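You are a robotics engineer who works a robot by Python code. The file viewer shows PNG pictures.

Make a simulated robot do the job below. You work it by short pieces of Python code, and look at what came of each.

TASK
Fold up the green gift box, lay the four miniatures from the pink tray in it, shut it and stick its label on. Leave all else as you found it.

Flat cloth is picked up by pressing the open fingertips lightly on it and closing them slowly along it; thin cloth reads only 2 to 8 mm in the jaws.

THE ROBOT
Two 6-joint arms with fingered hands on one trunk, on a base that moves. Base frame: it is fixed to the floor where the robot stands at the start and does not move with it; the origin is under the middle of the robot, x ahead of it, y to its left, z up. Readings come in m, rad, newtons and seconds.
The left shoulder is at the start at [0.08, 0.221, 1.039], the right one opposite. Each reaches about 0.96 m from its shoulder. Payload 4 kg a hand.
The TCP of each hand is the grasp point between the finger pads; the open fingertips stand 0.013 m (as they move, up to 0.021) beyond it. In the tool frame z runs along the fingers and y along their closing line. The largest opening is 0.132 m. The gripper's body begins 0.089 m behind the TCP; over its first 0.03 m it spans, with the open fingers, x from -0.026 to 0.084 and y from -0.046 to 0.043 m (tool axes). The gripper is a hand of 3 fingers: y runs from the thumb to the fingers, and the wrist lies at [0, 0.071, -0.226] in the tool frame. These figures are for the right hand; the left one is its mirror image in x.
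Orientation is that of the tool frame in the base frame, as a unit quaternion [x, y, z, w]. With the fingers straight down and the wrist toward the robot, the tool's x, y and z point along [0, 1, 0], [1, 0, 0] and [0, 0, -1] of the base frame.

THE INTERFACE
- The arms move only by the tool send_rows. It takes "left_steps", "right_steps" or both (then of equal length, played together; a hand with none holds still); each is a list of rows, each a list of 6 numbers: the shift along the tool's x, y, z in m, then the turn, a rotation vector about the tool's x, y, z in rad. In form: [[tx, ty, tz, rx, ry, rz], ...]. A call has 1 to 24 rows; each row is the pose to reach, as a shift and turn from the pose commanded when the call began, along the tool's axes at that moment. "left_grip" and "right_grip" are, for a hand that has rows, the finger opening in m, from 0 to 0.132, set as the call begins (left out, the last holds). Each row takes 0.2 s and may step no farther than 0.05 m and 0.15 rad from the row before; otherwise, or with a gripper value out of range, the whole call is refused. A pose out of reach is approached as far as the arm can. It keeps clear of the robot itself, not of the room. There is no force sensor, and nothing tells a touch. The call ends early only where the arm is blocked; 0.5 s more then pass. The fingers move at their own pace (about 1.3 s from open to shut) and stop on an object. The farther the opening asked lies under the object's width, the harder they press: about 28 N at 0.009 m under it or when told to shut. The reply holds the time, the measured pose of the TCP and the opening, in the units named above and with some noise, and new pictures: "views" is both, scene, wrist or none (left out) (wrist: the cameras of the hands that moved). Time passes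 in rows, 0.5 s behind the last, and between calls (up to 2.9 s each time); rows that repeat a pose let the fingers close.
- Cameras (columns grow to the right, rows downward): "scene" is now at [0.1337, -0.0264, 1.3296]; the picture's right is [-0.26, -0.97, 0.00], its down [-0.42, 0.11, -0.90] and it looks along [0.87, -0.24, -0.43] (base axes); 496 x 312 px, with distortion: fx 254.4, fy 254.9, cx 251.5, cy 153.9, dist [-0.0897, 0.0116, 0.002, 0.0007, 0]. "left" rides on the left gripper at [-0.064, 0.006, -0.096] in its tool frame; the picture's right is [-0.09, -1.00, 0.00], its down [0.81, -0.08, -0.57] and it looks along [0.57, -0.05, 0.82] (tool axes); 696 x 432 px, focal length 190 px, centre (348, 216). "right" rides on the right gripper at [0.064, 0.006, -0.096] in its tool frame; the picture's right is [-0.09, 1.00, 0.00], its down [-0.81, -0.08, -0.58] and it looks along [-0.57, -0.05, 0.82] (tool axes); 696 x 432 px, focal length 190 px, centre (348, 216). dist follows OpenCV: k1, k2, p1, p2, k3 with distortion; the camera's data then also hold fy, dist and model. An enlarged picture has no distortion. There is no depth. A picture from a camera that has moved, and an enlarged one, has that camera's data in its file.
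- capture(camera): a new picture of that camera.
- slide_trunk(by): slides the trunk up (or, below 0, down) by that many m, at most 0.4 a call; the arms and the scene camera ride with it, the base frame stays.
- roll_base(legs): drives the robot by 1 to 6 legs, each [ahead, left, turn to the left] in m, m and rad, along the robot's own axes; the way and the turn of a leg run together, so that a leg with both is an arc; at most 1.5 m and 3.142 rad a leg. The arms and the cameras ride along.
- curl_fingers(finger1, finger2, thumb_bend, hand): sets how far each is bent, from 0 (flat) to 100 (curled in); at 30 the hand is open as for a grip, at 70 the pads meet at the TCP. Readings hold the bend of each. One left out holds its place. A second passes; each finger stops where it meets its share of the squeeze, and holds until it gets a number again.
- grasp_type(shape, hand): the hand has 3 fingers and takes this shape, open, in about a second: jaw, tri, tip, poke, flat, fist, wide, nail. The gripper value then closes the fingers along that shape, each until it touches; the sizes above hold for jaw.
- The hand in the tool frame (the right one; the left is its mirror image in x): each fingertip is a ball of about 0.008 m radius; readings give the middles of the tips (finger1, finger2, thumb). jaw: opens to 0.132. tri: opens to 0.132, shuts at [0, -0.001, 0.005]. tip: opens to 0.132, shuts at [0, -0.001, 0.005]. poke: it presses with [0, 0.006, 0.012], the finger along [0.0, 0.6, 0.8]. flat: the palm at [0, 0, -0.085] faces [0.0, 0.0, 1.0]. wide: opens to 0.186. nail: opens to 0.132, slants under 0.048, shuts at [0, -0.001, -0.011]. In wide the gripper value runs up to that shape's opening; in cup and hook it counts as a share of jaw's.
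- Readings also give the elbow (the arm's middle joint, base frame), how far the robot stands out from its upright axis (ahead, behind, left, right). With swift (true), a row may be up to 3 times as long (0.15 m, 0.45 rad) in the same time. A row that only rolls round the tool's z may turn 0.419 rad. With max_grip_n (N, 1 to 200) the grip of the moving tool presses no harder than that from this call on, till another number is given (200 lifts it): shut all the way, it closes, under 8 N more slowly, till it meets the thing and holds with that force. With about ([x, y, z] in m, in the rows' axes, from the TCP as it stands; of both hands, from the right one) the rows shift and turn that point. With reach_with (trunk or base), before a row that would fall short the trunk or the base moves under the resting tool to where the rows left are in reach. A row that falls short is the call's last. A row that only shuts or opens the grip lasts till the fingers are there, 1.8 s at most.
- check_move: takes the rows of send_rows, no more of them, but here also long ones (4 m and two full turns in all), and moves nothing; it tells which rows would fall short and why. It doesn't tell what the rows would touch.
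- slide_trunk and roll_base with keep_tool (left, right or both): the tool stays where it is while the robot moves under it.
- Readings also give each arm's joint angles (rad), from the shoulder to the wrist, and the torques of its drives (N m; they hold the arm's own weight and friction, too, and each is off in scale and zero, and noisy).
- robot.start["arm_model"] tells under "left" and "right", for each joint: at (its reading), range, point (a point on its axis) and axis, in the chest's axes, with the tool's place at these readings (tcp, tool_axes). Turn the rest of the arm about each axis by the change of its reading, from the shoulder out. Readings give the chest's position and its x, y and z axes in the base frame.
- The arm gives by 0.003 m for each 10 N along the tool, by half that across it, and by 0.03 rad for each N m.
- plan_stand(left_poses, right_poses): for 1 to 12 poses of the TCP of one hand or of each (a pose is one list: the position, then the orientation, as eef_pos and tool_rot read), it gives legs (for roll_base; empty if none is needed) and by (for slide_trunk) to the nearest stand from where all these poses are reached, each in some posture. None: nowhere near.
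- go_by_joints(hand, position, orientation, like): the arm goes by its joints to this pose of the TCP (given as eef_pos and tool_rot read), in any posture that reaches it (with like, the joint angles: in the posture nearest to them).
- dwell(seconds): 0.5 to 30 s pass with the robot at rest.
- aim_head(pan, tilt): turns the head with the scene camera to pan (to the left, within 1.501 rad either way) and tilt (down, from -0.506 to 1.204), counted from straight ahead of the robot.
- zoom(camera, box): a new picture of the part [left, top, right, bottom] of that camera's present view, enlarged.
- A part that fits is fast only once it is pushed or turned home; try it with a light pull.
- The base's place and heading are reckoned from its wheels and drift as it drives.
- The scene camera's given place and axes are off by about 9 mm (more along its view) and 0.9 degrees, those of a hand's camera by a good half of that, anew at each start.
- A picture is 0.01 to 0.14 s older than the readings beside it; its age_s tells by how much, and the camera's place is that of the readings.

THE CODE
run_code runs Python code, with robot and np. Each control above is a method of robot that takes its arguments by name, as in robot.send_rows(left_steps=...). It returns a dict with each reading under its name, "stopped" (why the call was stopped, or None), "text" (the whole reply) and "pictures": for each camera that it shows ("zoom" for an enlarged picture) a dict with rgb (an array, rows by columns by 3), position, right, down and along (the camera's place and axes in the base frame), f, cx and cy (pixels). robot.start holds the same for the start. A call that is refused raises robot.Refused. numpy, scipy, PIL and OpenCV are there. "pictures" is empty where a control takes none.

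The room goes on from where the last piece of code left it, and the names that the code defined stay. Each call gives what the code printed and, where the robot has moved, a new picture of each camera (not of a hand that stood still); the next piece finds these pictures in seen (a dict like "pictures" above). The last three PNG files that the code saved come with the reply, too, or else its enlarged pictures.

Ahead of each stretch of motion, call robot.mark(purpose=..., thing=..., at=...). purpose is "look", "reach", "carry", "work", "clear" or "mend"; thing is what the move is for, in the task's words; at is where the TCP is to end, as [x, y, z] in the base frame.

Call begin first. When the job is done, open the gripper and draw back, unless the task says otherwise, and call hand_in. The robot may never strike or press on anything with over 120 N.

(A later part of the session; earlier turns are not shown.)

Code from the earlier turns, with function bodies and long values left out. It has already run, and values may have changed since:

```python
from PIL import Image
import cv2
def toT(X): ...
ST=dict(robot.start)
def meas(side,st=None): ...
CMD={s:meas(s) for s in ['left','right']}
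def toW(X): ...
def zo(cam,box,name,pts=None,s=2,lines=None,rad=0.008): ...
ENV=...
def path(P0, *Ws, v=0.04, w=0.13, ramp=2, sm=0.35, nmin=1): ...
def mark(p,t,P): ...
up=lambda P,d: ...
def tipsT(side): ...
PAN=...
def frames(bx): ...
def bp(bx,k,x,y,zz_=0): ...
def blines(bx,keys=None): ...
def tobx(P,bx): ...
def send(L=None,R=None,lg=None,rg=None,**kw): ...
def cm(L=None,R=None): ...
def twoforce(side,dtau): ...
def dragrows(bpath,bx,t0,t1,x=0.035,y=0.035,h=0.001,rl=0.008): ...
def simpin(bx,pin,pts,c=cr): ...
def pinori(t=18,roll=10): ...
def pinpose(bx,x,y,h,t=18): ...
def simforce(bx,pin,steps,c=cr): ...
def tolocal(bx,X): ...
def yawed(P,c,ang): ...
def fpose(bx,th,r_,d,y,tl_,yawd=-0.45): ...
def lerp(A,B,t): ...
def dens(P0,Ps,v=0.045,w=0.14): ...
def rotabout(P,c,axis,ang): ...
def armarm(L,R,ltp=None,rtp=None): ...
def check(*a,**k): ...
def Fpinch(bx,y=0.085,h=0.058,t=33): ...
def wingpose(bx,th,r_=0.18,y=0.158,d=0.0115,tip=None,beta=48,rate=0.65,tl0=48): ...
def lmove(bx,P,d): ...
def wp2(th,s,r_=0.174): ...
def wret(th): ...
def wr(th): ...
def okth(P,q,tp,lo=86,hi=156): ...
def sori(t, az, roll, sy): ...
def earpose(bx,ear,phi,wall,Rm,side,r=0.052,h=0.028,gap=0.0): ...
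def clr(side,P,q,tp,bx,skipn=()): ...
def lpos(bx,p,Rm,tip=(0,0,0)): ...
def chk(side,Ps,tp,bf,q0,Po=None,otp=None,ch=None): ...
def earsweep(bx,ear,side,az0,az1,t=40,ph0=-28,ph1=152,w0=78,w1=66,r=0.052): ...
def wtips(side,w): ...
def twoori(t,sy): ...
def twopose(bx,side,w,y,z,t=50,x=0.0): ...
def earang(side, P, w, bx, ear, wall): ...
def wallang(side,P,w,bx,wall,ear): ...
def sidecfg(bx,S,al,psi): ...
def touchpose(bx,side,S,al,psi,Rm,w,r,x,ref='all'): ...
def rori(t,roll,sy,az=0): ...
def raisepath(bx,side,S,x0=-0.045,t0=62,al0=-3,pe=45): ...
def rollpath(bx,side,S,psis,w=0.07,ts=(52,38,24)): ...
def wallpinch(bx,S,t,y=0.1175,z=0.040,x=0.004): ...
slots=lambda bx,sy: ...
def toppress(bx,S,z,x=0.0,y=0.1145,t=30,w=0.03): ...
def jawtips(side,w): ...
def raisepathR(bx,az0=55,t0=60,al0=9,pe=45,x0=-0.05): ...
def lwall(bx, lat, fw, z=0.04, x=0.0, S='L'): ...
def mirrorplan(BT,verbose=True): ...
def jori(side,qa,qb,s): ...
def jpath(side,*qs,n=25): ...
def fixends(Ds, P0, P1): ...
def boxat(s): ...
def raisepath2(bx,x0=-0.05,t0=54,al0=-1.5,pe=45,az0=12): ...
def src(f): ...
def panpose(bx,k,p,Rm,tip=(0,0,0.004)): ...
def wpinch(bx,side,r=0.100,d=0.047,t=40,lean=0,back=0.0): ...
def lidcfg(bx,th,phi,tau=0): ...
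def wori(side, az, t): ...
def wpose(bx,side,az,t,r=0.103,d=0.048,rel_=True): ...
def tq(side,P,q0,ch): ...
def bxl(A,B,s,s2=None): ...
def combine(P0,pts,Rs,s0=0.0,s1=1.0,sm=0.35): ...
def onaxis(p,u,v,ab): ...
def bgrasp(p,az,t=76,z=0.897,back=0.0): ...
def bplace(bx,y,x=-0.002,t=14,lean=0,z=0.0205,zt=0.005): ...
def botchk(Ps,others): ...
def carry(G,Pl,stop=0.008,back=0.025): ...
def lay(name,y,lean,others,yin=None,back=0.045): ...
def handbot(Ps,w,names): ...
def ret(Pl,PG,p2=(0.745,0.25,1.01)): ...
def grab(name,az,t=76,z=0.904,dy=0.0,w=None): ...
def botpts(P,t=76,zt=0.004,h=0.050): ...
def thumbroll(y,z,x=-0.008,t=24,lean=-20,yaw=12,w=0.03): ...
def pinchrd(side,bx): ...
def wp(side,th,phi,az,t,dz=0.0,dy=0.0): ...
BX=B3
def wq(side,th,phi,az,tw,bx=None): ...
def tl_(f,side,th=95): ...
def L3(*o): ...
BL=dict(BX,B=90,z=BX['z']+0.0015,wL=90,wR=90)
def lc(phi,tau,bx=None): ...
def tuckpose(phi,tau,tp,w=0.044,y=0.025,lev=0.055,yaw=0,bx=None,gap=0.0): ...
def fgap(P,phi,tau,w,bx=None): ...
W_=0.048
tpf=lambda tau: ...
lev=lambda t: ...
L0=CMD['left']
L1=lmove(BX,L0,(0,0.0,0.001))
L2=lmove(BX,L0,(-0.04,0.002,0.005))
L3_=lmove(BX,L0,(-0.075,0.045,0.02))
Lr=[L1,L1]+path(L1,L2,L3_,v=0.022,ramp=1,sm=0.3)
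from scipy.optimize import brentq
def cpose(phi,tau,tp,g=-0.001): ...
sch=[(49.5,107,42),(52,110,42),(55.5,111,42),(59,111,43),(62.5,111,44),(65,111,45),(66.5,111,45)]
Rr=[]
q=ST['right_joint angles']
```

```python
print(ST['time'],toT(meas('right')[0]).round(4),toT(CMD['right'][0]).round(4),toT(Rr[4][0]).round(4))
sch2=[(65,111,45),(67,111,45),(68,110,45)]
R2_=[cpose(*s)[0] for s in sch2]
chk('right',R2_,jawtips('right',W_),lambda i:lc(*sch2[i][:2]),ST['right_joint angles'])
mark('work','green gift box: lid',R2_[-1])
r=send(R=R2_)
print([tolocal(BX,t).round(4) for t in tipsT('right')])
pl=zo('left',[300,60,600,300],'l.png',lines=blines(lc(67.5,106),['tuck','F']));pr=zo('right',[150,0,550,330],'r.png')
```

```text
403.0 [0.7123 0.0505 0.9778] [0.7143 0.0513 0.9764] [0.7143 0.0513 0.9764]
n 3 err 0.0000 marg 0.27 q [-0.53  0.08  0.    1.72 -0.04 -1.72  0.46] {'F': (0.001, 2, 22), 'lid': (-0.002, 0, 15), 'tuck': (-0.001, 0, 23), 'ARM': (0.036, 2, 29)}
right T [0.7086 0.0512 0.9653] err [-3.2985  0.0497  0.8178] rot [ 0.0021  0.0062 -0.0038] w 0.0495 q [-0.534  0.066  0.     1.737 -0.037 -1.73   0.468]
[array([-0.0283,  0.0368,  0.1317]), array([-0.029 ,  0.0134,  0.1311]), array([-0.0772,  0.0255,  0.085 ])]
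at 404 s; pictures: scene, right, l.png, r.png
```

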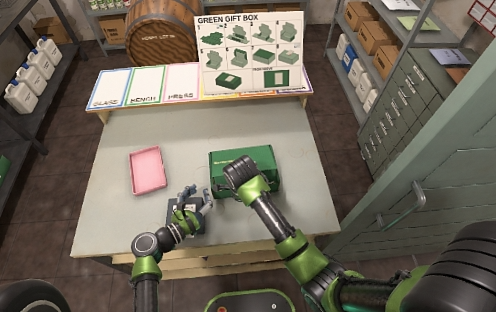

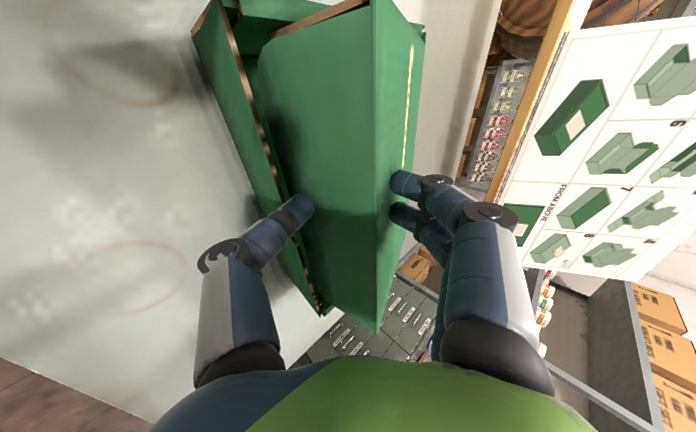

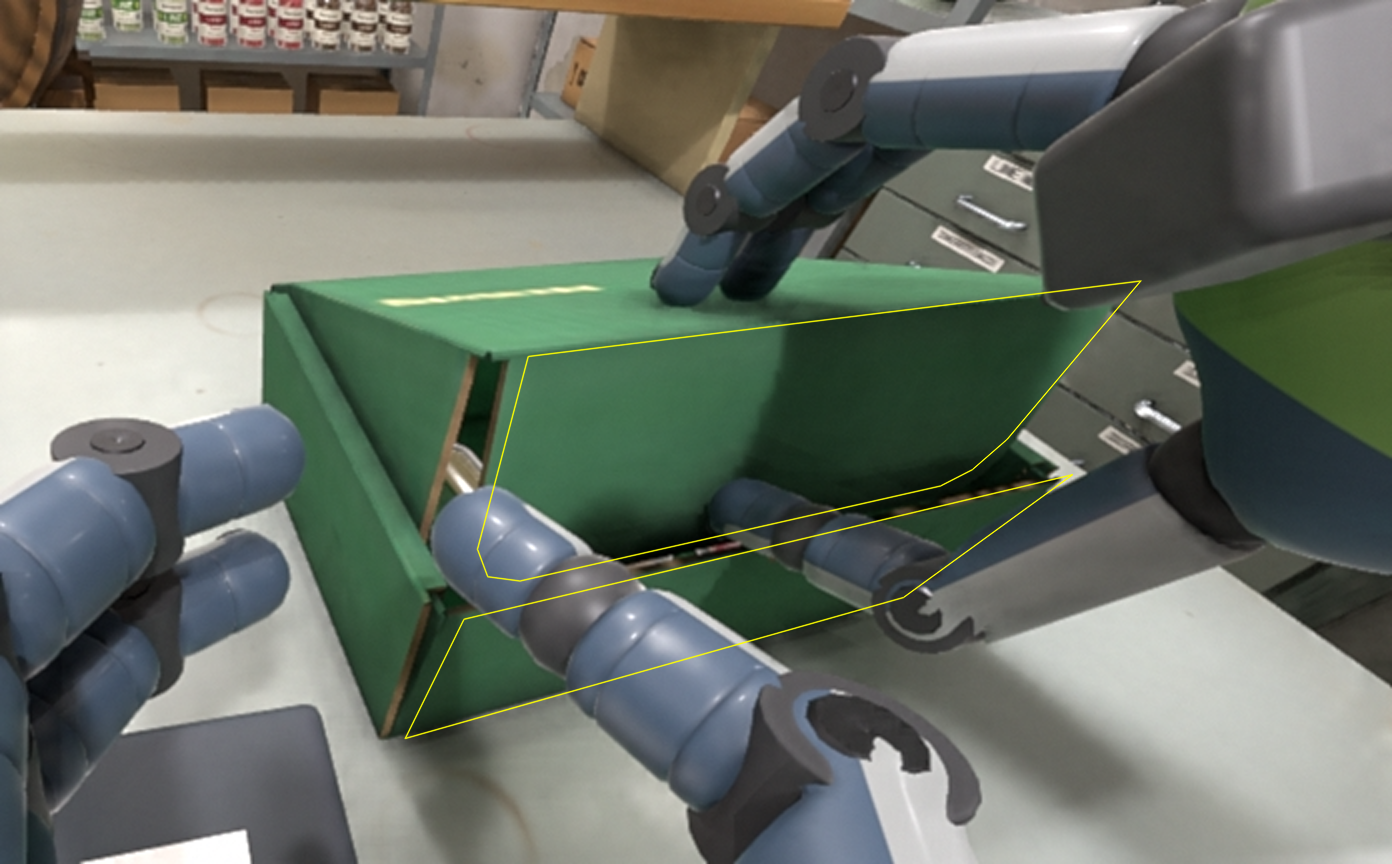

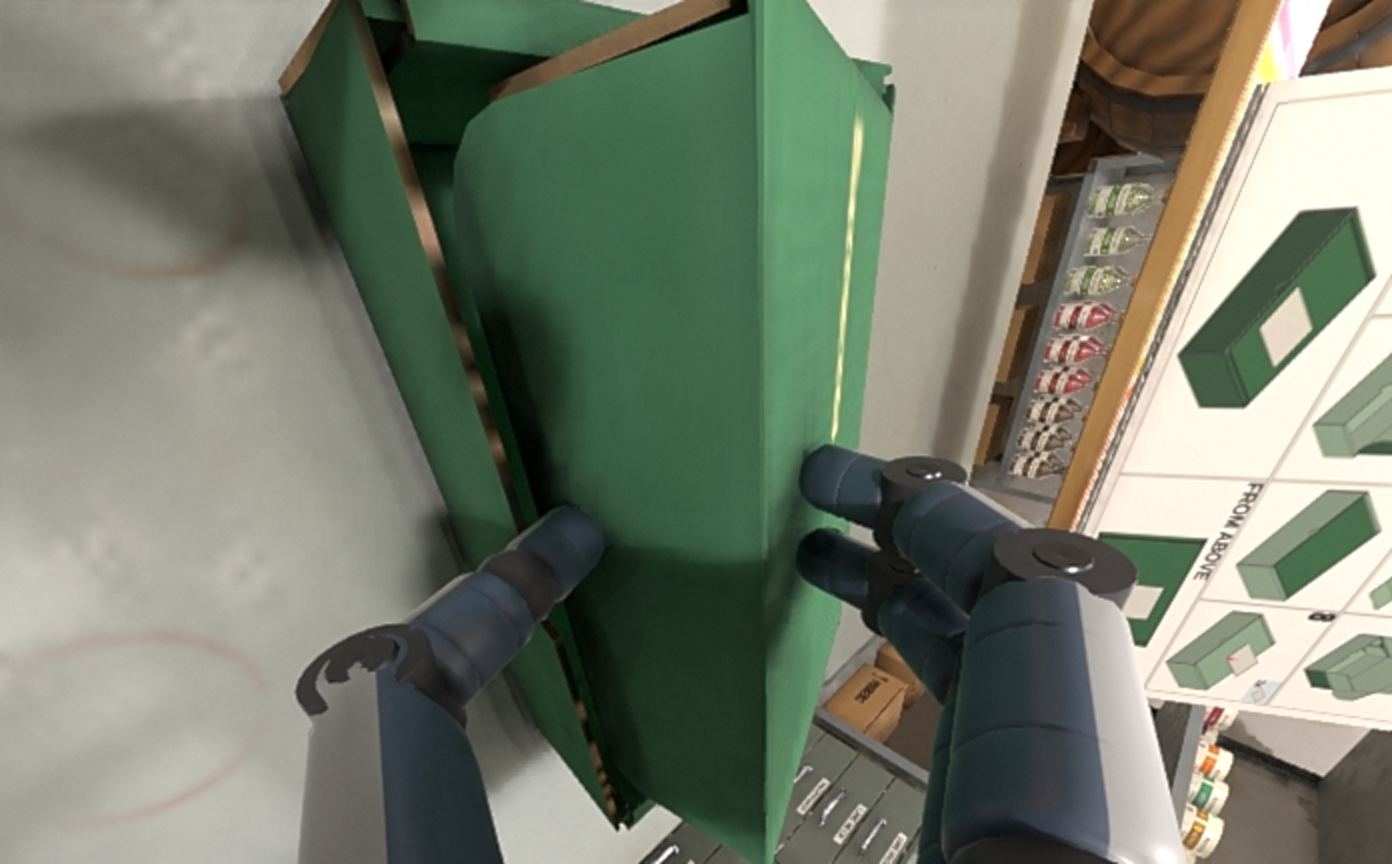

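```python
for cam in ['scene','left','right']:
    p=robot.capture(camera=cam)['pictures'][cam]
    Image.fromarray(cv2.resize(np.ascontiguousarray(p['rgb']),None,fx=2,fy=2,interpolation=cv2.INTER_CUBIC)).save(cam+'_now.png')
print(ENV)
```

```text
{'table': ([0.513, -0.297, 0.82], [1.33, 0.66, 0.85]), 'printer': ([0.553, 0.183, 0.85], [0.667, 0.306, 0.921]), 'label': ([0.523, 0.208, 0.917], [0.64, 0.287, 0.924]), 'door': ([0.533, -1.3, 0], [0.571, -0.335, 2.1]), 'handle': ([0.47, -0.435, 0.9], [0.655, -0.4, 1.18]), 'shelf': ([1.058, -0.34, 0.985], [1.35, 0.67, 1.01]), 'card': ([1.08, -0.27, 1.0], [1.25, 0.15, 1.33]), 'tray': ([0.72, 0.325, 0.85], [0.94, 0.51, 0.873])}
at 404 s; pictures: scene_now.png, left_now.png, right_now.png
```

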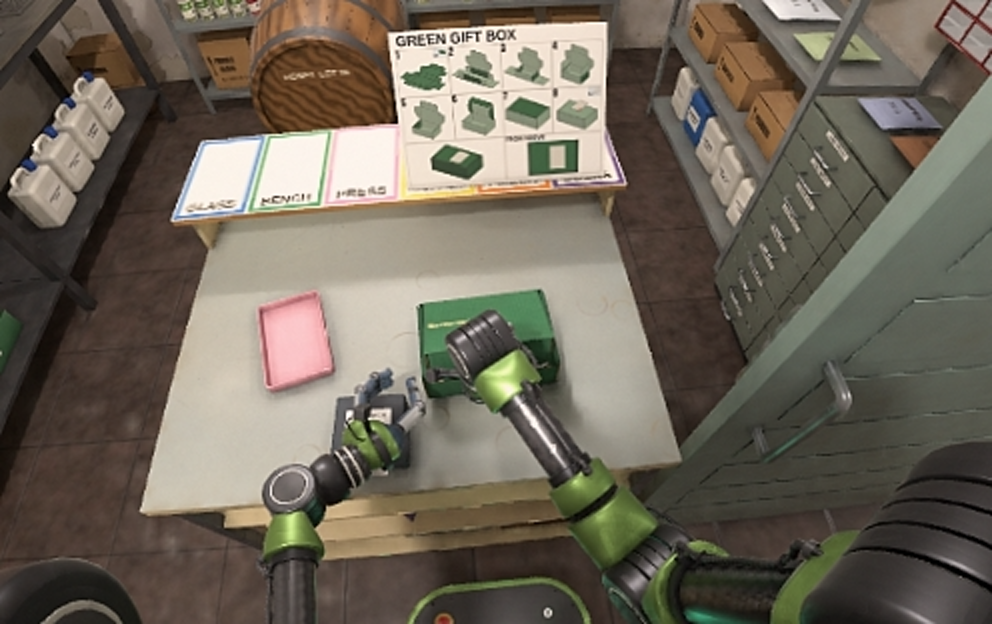

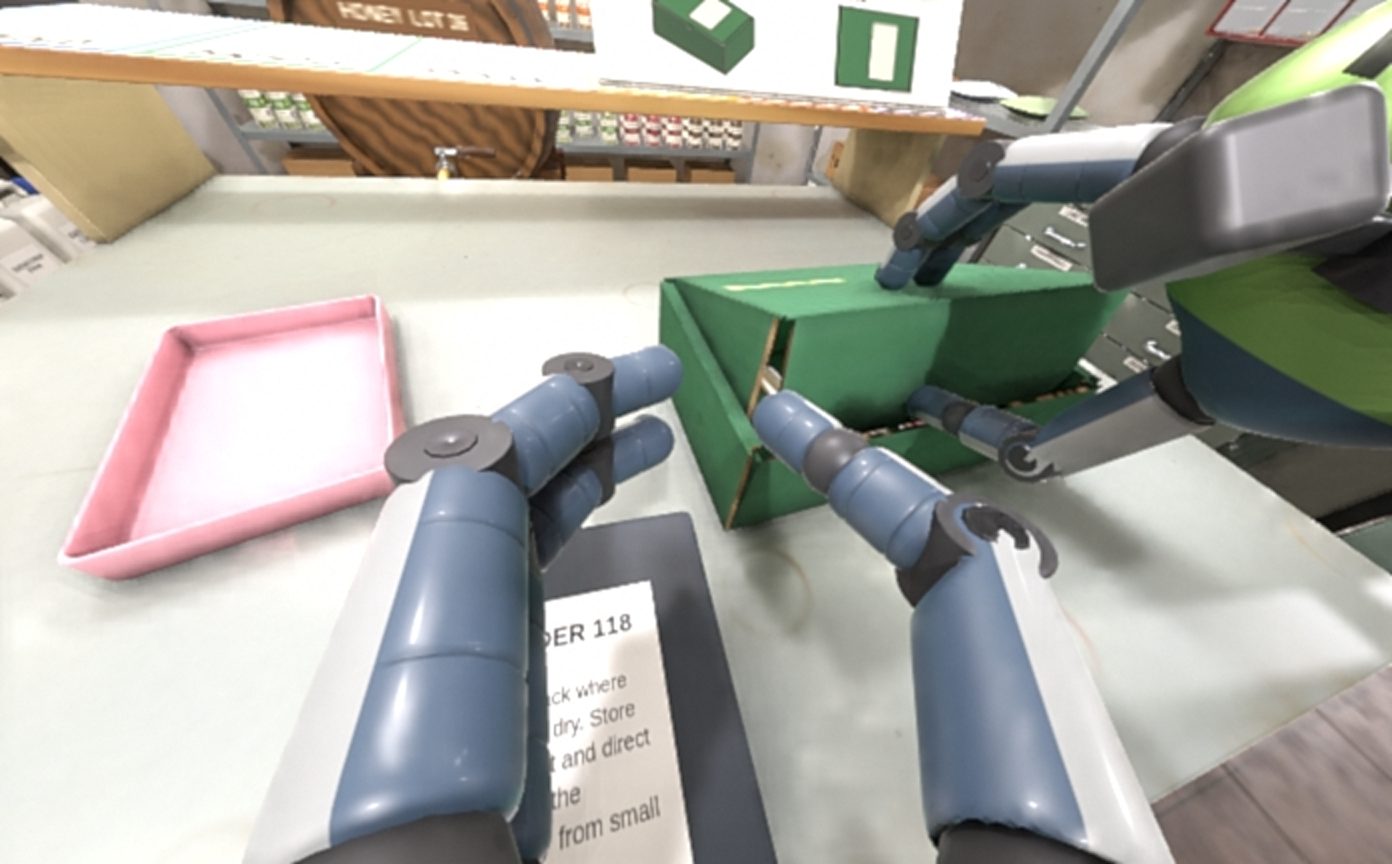

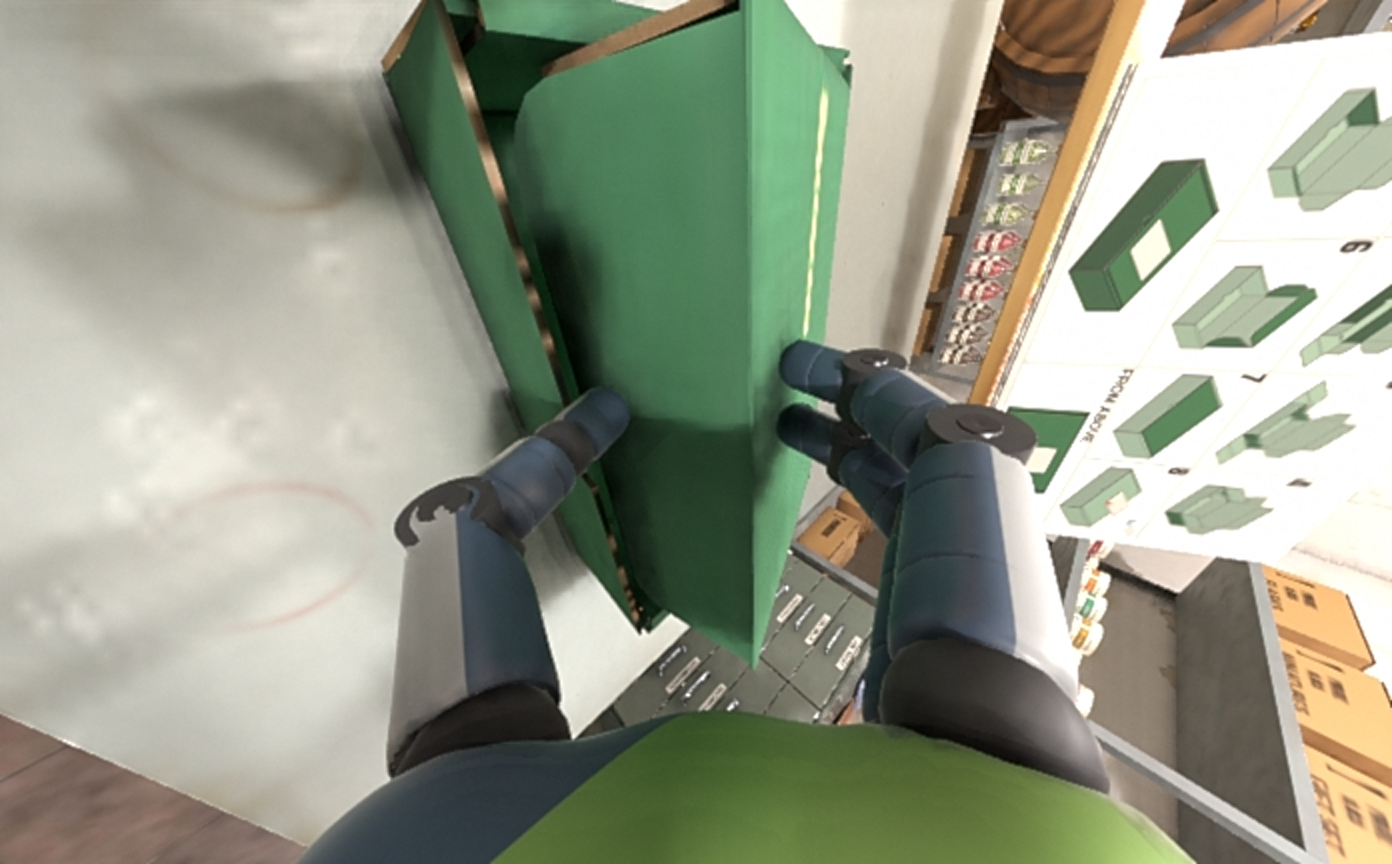

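```python
P0=CMD['right'];Rr=P0[1]
ftip=np.mean(jawtips('right',W_)[:2],0)
def fpose(phi,r,y=0.025,off=0.0095,Rm=None):
    Re,te=frames(lc(phi,90))['lid']
    # point on lid at distance r from hinge, off above outer surface
    X=Re@np.array([0.157+r,y,-off])+te
    Rm=Rr if Rm is None else Rm
    return (toW(X)-Rm@ftip,Rm)
print(fgap(P0,68,110,W_), tolocal(BL,toT(P0[0]+P0[1]@ftip)))
for phi,r in [(68,0.118),(69,0.132),(71,0.139),(75,0.14),(79,0.14),(90,0.138)]:
    P=fpose(phi,r);print(phi,r,[tolocal(BL,toT(P[0]+P[1]@np.array(t))).round(4) for t in jawtips('right',W_)])
Wp=[fpose(69.5,0.133),fpose(72,0.140),fpose(75,0.140),fpose(79,0.140)]
PR=path(P0,*Wp,v=0.007,ramp=1)
print(len(PR))
chk('right',PR,jawtips('right',W_),lambda i:dict(lc(79,100)),ST['right_joint angles'])
cm(R=PR+[fpose(85,0.14),fpose(90,0.138)])
print(PAN['lid'],PAN['wR'],PAN['tuck'])
```

```text
(array([0.118, 0.118]), array([-0.001, -0.001])) [-0.026   0.025   0.1287]
68 0.118 [array([-0.0253,  0.037 ,  0.1295]), array([-0.0253,  0.013 ,  0.1295]), array([-0.072 ,  0.025 ,  0.0843])]
69 0.132 [array([-0.0393,  0.037 ,  0.1327]), array([-0.0393,  0.013 ,  0.1327]), array([-0.086 ,  0.025 ,  0.0874])]
71 0.139 [array([-0.0478,  0.037 ,  0.1307]), array([-0.0478,  0.013 ,  0.1307]), array([-0.0945,  0.025 ,  0.0855])]
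75 0.14 [array([-0.0523,  0.037 ,  0.1219]), array([-0.0523,  0.013 ,  0.1219]), array([-0.0989,  0.025 ,  0.0767])]
79 0.14 [array([-0.0551,  0.037 ,  0.1125]), array([-0.0551,  0.013 ,  0.1125]), array([-0.1018,  0.025 ,  0.0673])]
90 0.138 [array([-0.0575,  0.037 ,  0.086 ]), array([-0.0575,  0.013 ,  0.086 ]), array([-0.1042,  0.025 ,  0.0407])]
7
n 7 err 0.0000 marg 0.27 q [-0.56  0.    0.    1.76 -0.04 -1.69  0.5 ] {'F': (-0.0, 1, 23), 'lid': (-0.0, 6, 7), 'tuck': (-0.004, 0, 23), 'ARM': (0.017, 6, 29)}
CM: every row is in reach
('B', (0.157, 0), (0, -1), [(0.157, -0.112), (0.157, 0.112), (0.31, 0.112), (0.31, -0.112)]) ('lid', (0, -0.112), (-1, 0), [(0.158, -0.112), (0.16, -0.125), (0.172, -0.144), (0.193, -0.163), (0.219, -0.179), (0.278, -0.179), (0.303, -0.112)]) ('lid', (0.31, 0), (0, -1), [(0.31, -0.107), (0.31, 0.107), (0.366, 0.107), (0.378, 0.101), (0.383, 0.089), (0.383, -0.089), (0.378, -0.101), (0.366, -0.107)])
at 404 s; pictures: scene
```

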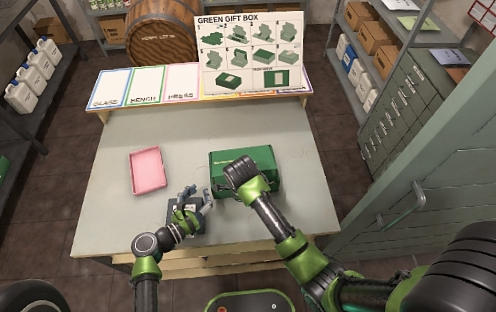

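```python
PL1=(toW([0.625,0.205,0.983]),CMD['left'][1])
PL=[lerp(CMD['left'],PL1,t) for t in np.sin(np.linspace(0,np.pi/2,len(PR)+1)[1:])]
chk('left',PL,ST['left_fingertips'],lc(79,100),ST['left_joint angles'],Po=PR[-1])
mark('work','shut the lid of the green gift box',PR[-1])
r=send(L=PL,R=PR)
print(r['stopped'],[tolocal(BL,t).round(4) for t in tipsT('right')],ST['right_joint torques'])
pz=zo('left',[300,90,600,290],'z1.png',lines=blines(lc(79,100),['lid','F','L']))
pz2=zo('right',[150,0,480,350],'z2.png')
```

```text
n 7 err 0.0000 marg 0.69 q [ 0.29 -0.46  0.    1.8   1.44 -1.26 -0.02] {'ARM': (0.022, 0, 19)}
left T [0.6286 0.2008 0.9856] err [ 3.5925 -4.1505  2.6   ] rot [-0.0013 -0.0026  0.0034] w 0.0225 q [ 0.264 -0.464  0.     1.813  1.449 -1.23  -0.017]
right T [0.6859 0.0498 0.9586] err [ 3.1971  0.4515 10.2563] rot [ 0.0008  0.0019 -0.0056] w 0.0478 q [-0.564  0.009  0.     1.787 -0.04  -1.717  0.496]
SHORT ["left hand out of reach, approached as far as the arm can: row 5 (row 5: the arm would meet the robot's body; short by 0.006 m and 0.0 rad)"]
None [array([-0.0516,  0.0373,  0.1221]), array([-0.0509,  0.0134,  0.1235]), array([-0.0979,  0.0247,  0.078 ])] [-0.57, 5.36, 0.11, 6.03, 0.17, -0.61, -0.03]
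at 406 s; pictures: scene, right, left, z1.png, z2.png
```

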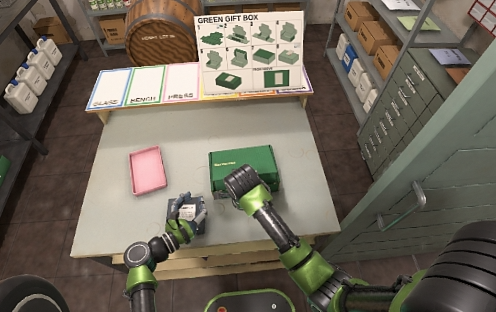

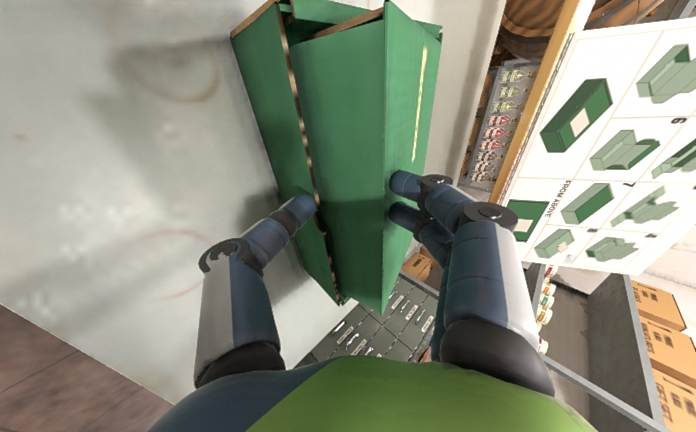

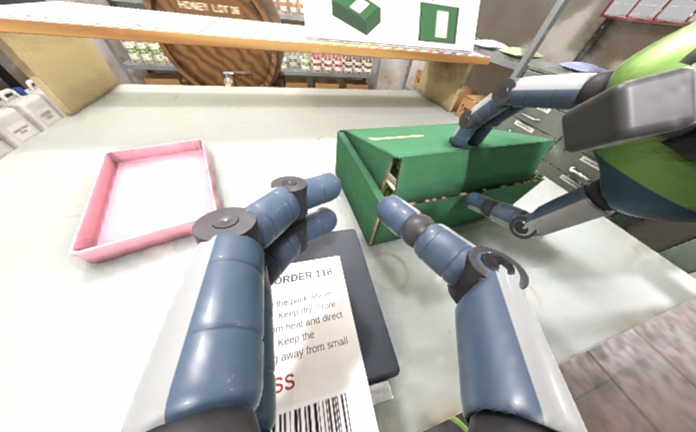

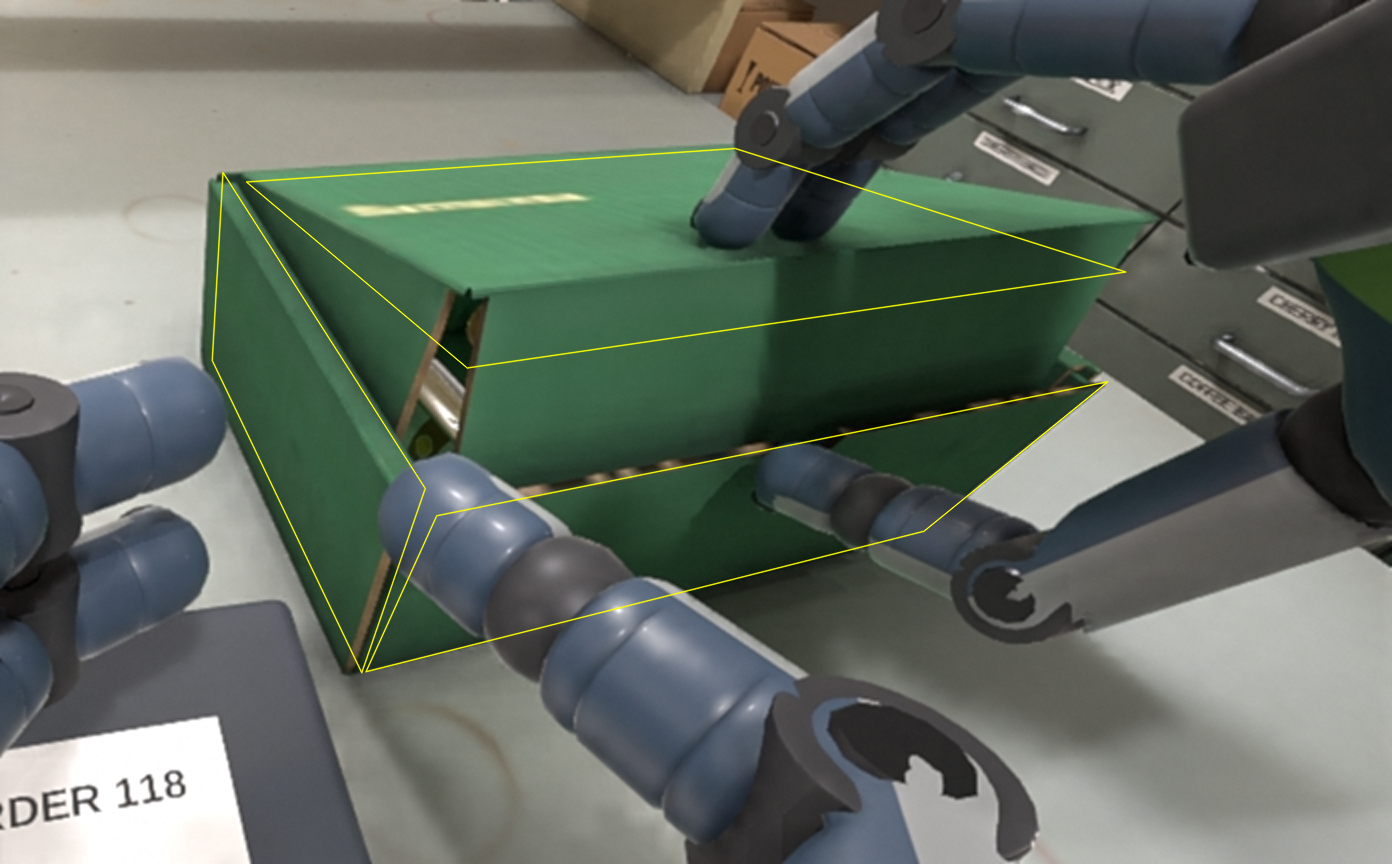

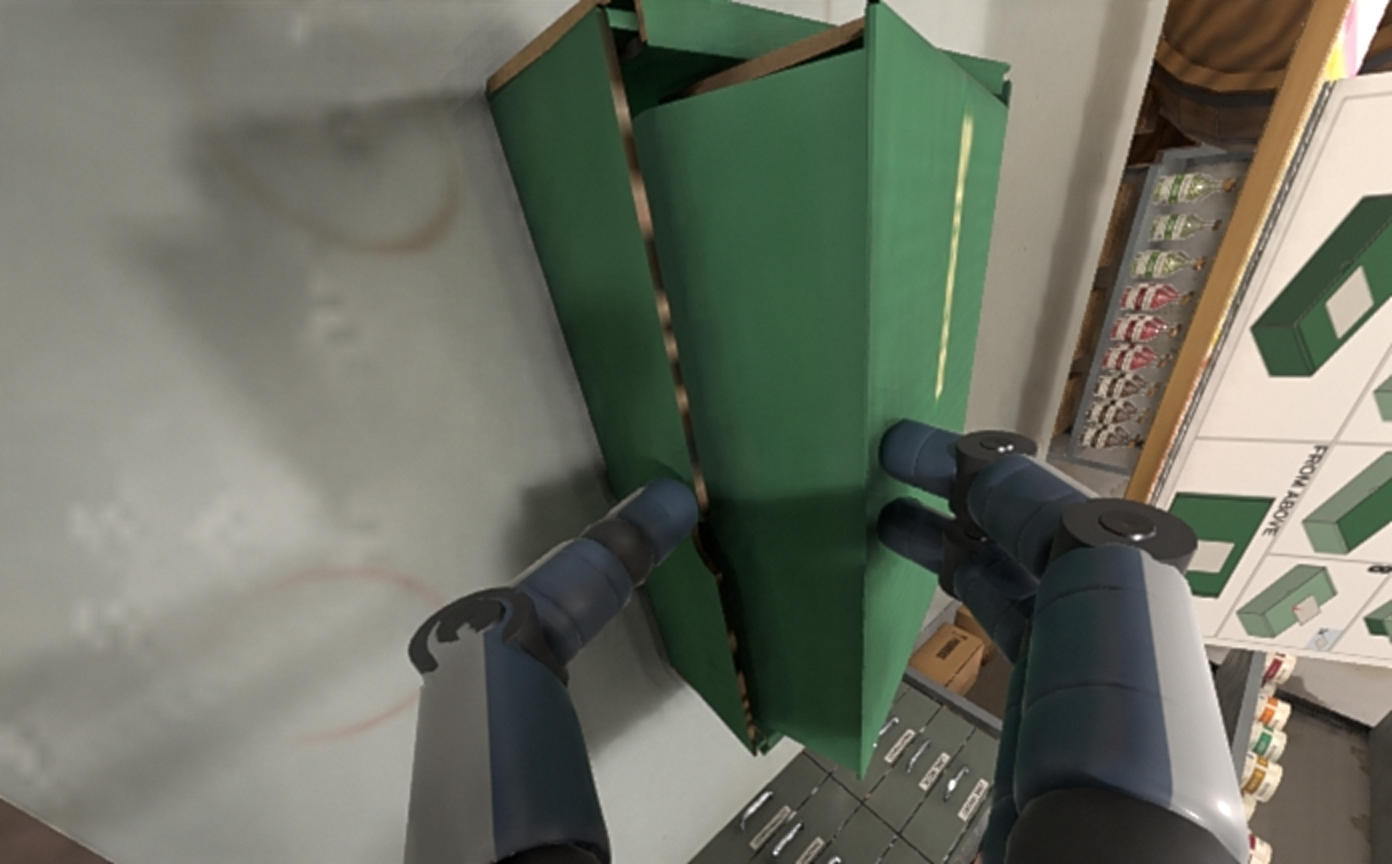

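```python
print(toT(CMD['right'][0]),toT(CMD['left'][0]))
t0=np.array(ST['right_joint torques'])
PR=path(CMD['right'],fpose(78,0.140),fpose(81,0.139),v=0.005,ramp=0)
chk('right',PR,jawtips('right',W_),lc(81,100),ST['right_joint angles'])
mark('work','shut the lid of the green gift box',PR[-1])
r=send(R=PR)
print(r['stopped'],[tolocal(BL,t).round(4) for t in tipsT('right')],np.array(ST['right_joint torques'])-t0)
pz=zo('left',[310,100,580,270],'z1.png',lines=blines(lc(81,100),['lid','F','L']))
pz2=zo('right',[150,0,480,350],'z2.png')
```

```text
[0.6859 0.0498 0.9586] [0.6286 0.2008 0.9856]
n 4 err 0.0000 marg 0.30 q [-0.57  0.    0.    1.75 -0.04 -1.67  0.5 ] {'F': (0.004, 0, 23), 'lid': (-0.0, 3, 7), 'tuck': (0.007, 3, 15), 'ARM': (0.035, 3, 29)}
right T [0.6813 0.0492 0.9424] err [-1.2155 -0.1399 -1.0324] rot [0.0009 0.0011 0.0053] w 0.0469 q [-0.569 -0.009  0.     1.759 -0.04  -1.674  0.494]
None [array([-0.0575,  0.0371,  0.1058]), array([-0.0571,  0.0126,  0.106 ]), array([-0.1025,  0.0241,  0.0618])] [ 1.28  0.78  0.   -0.05 -0.08  0.5  -0.09]
at 407 s; pictures: scene, right, z1.png, z2.png
```

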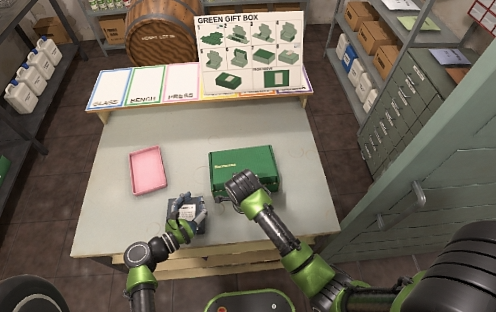

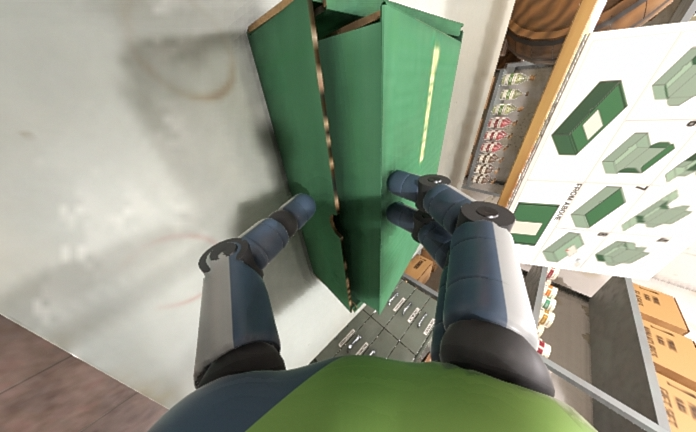

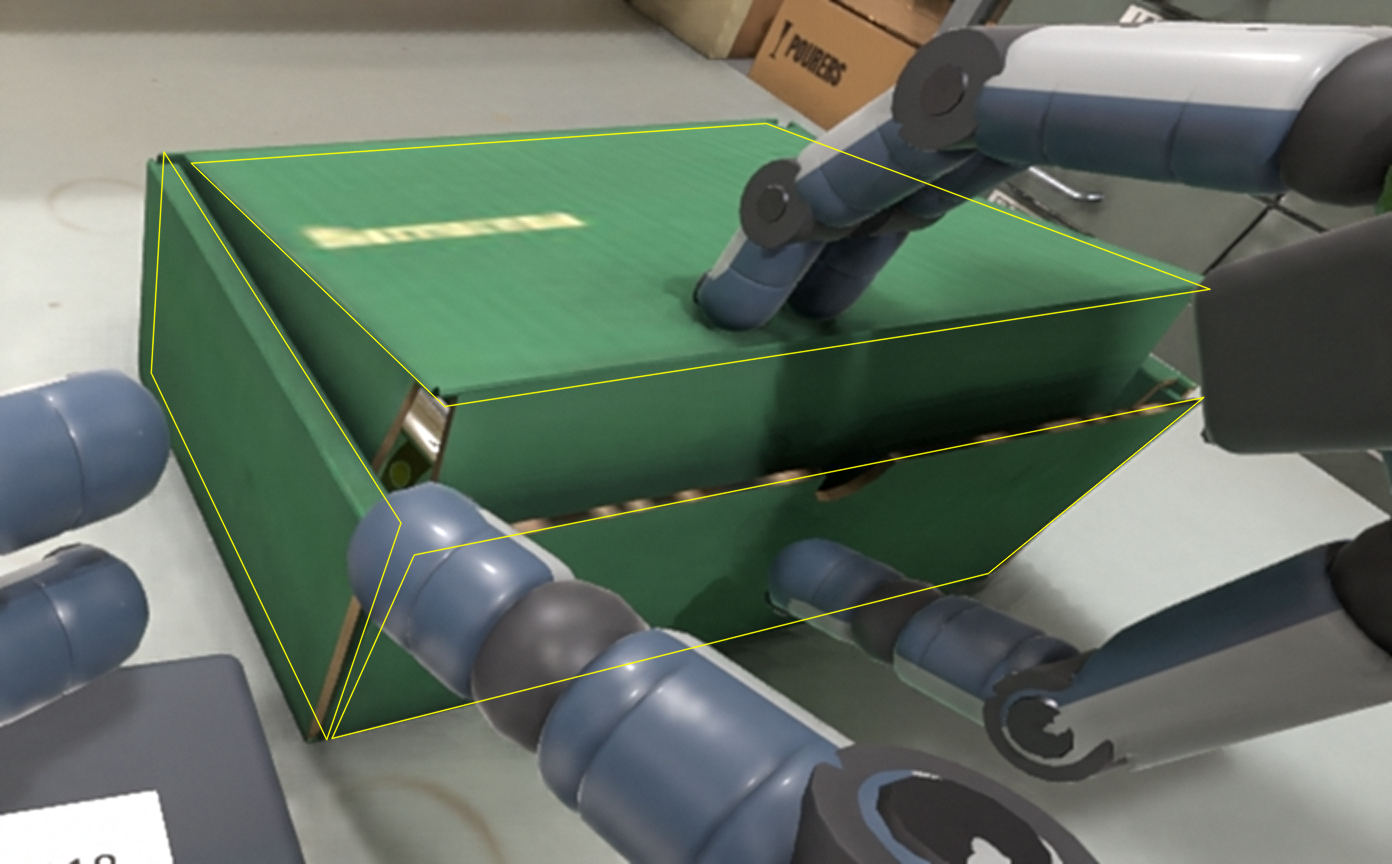

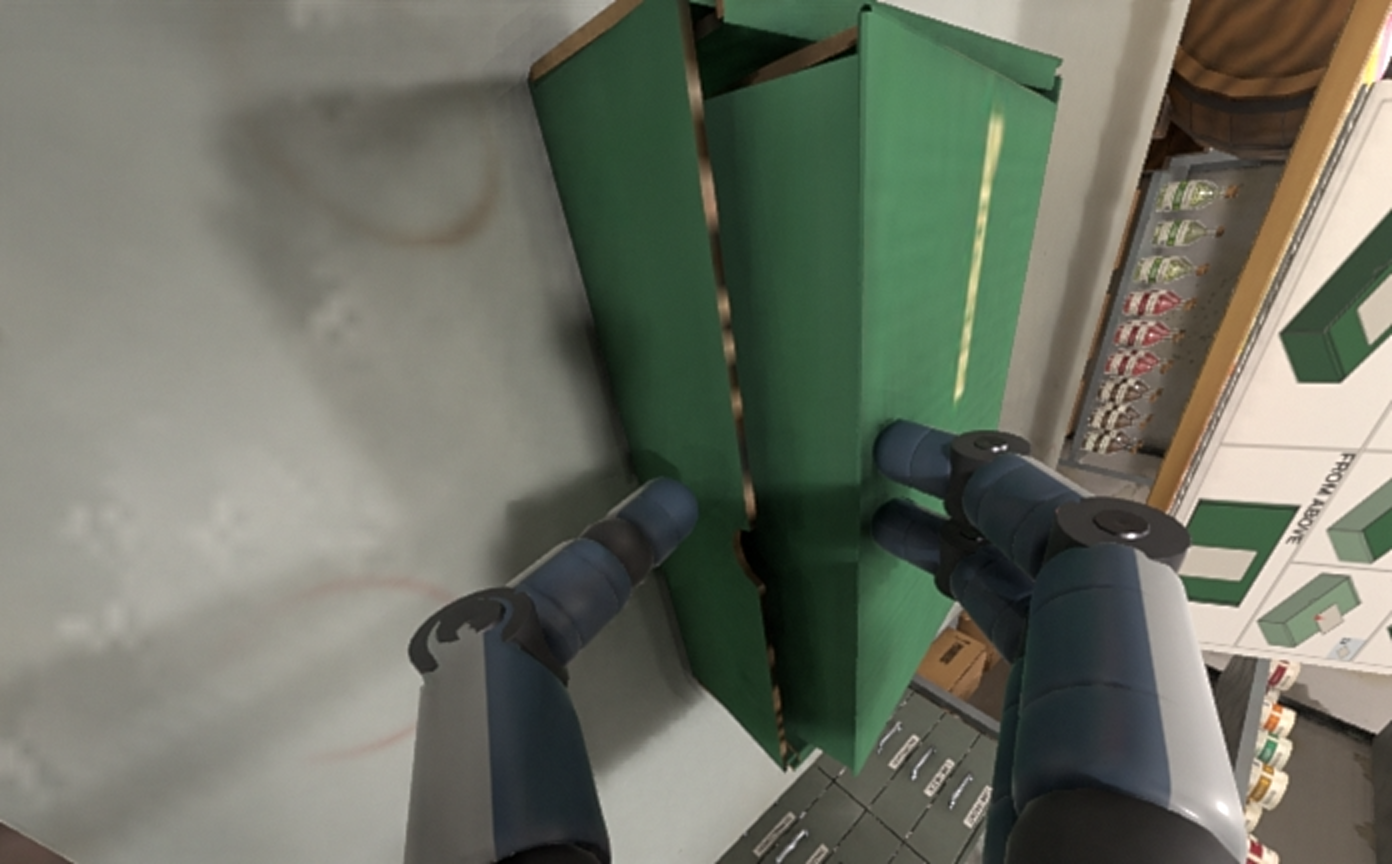

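```python
t0=np.array(ST['right_joint torques'])
PR=path(CMD['right'],fpose(85,0.139),fpose(90,0.138,off=0.0095),v=0.005,ramp=0)
chk('right',PR,jawtips('right',W_),lc(90,95),ST['right_joint angles'])
mark('work','shut the lid of the green gift box',PR[-1])
r=send(R=PR)
print(r['stopped'],[tolocal(BL,t).round(4) for t in tipsT('right')],np.array(ST['right_joint torques'])-t0)
pz=zo('left',[310,100,580,270],'z1.png',lines=blines(lc(90,95),['lid','F','L']))
pz2=zo('right',[150,0,480,350],'z2.png')
```

```text
n 5 err 0.0000 marg 0.35 q [-0.57 -0.    0.    1.69 -0.04 -1.61  0.5 ] {'F': (0.008, 0, 23), 'lid': (-0.0, 4, 7), 'tuck': (0.008, 4, 7), 'ARM': (0.029, 4, 29)}
right T [0.6778 0.0475 0.9219] err [-2.611  -1.6864  0.095 ] rot [0.0009 0.0011 0.0053] w 0.0485 q [-0.567 -0.019  0.     1.707 -0.04  -1.611  0.494]
None [array([-0.06  ,  0.0358,  0.0865]), array([-0.0595,  0.0116,  0.0863]), array([-0.1062,  0.0227,  0.0413])] [ 0.03 -0.32 -0.45  1.44 -0.2  -0.1   0.14]
at 409 s; pictures: scene, right, z1.png, z2.png
```

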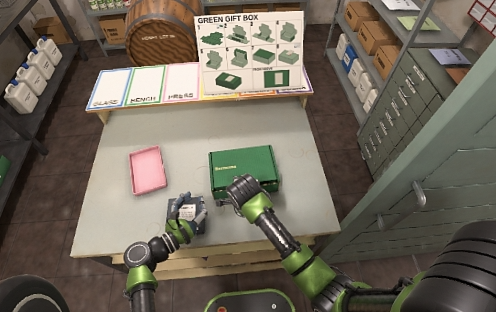

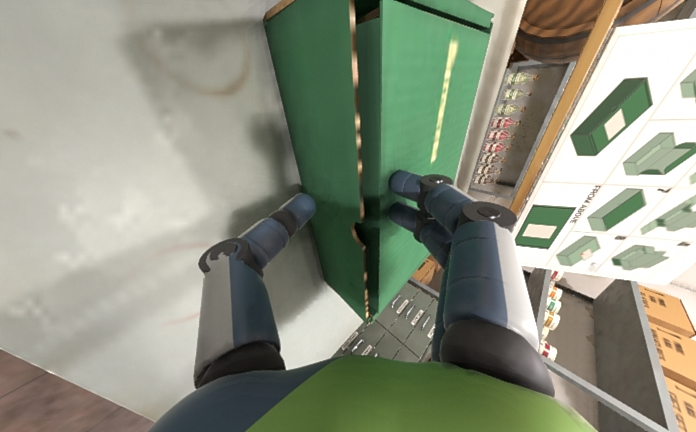

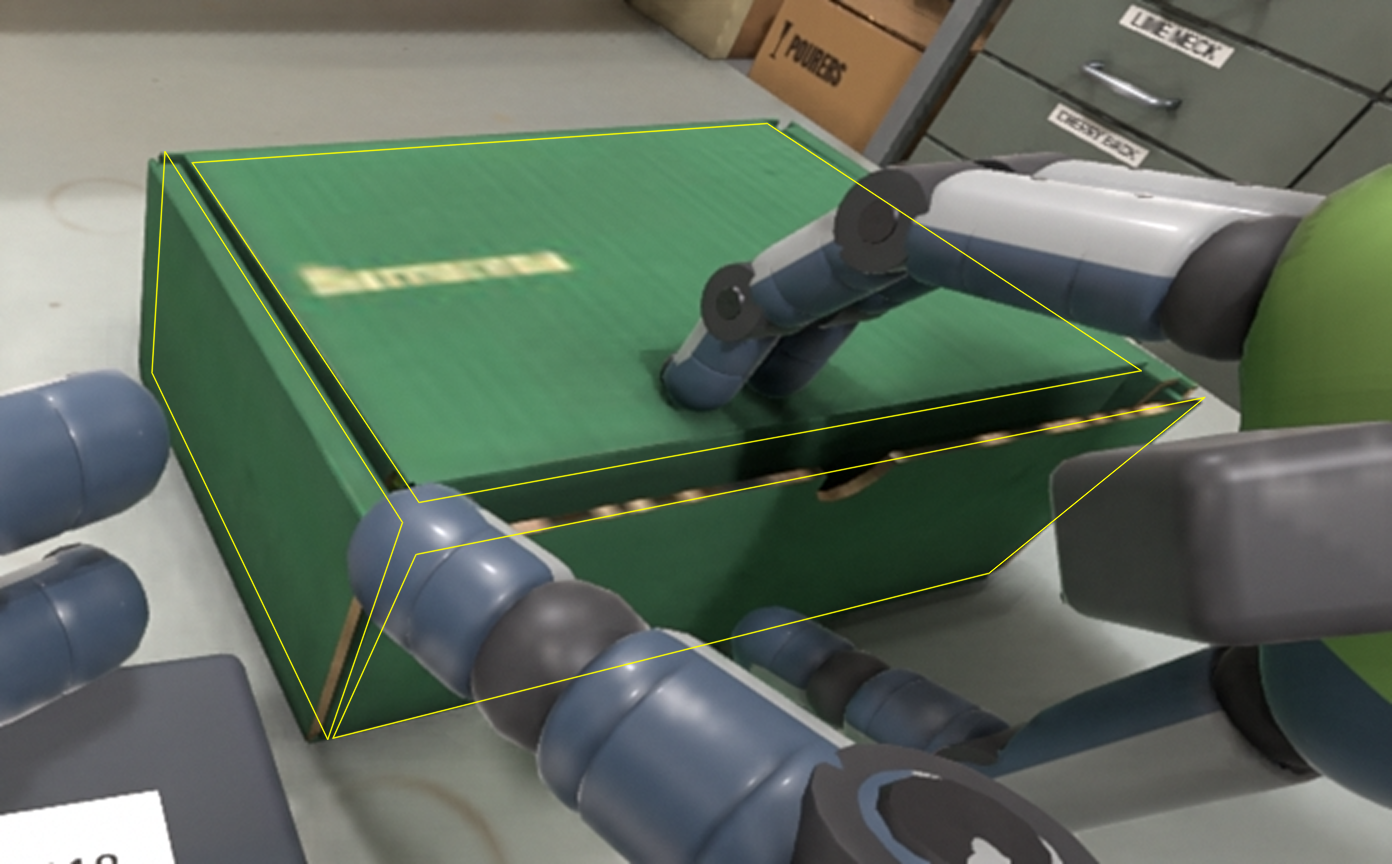

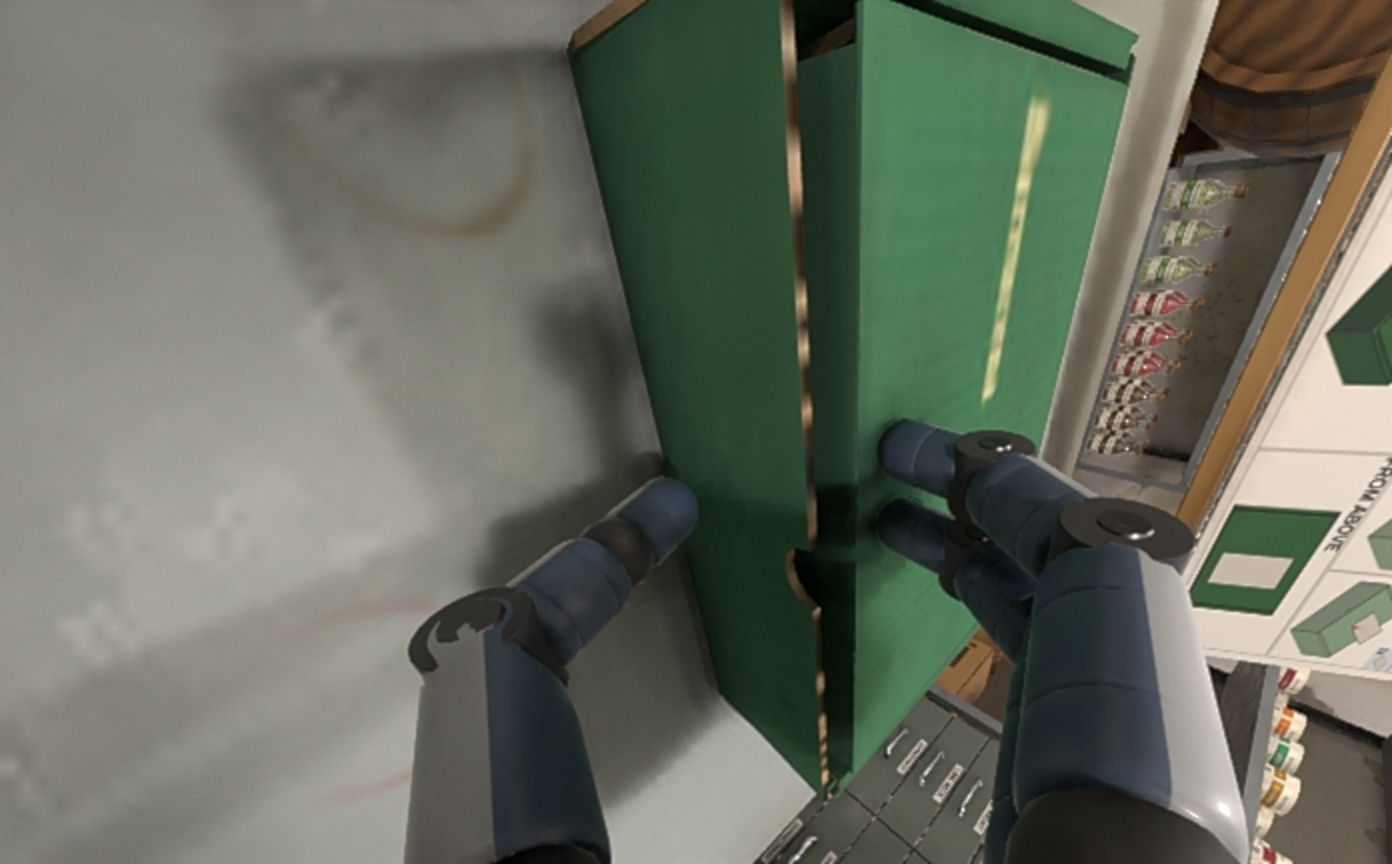

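```python
t0=np.array(ST['right_joint torques'])
PR=[up(CMD['right'],-0.003),up(CMD['right'],-0.0055)]
mark('work','press the lid of the green gift box home',PR[-1])
r=send(R=PR)
print(r['stopped'],[tolocal(BL,t).round(4) for t in tipsT('right')],np.array(ST['right_joint torques'])-t0)
print([l for l in r['text'].split('\n') if 'click' in l.lower() or 'hear' in l.lower() or 'sound' in l.lower()])
pz=zo('left',[310,100,580,270],'z1.png',lines=blines(lc(90,95),['lid','F','L']))
pz2=zo('right',[150,0,480,350],'z2.png')
```

```text
right T [0.6787 0.0477 0.9164] err [-1.7155 -1.5517  0.095 ] rot [ 0.0021 -0.0003  0.0059] w 0.0481 q [-0.567 -0.017  0.     1.691 -0.04  -1.595  0.497]
None [array([-0.0591,  0.0359,  0.081 ]), array([-0.0593,  0.0116,  0.0806]), array([-0.1053,  0.0228,  0.0358])] [-0.39  0.91 -0.08 -1.56 -0.01  0.23 -0.05]
[]
at 409 s; pictures: scene, right, z1.png, z2.png
```

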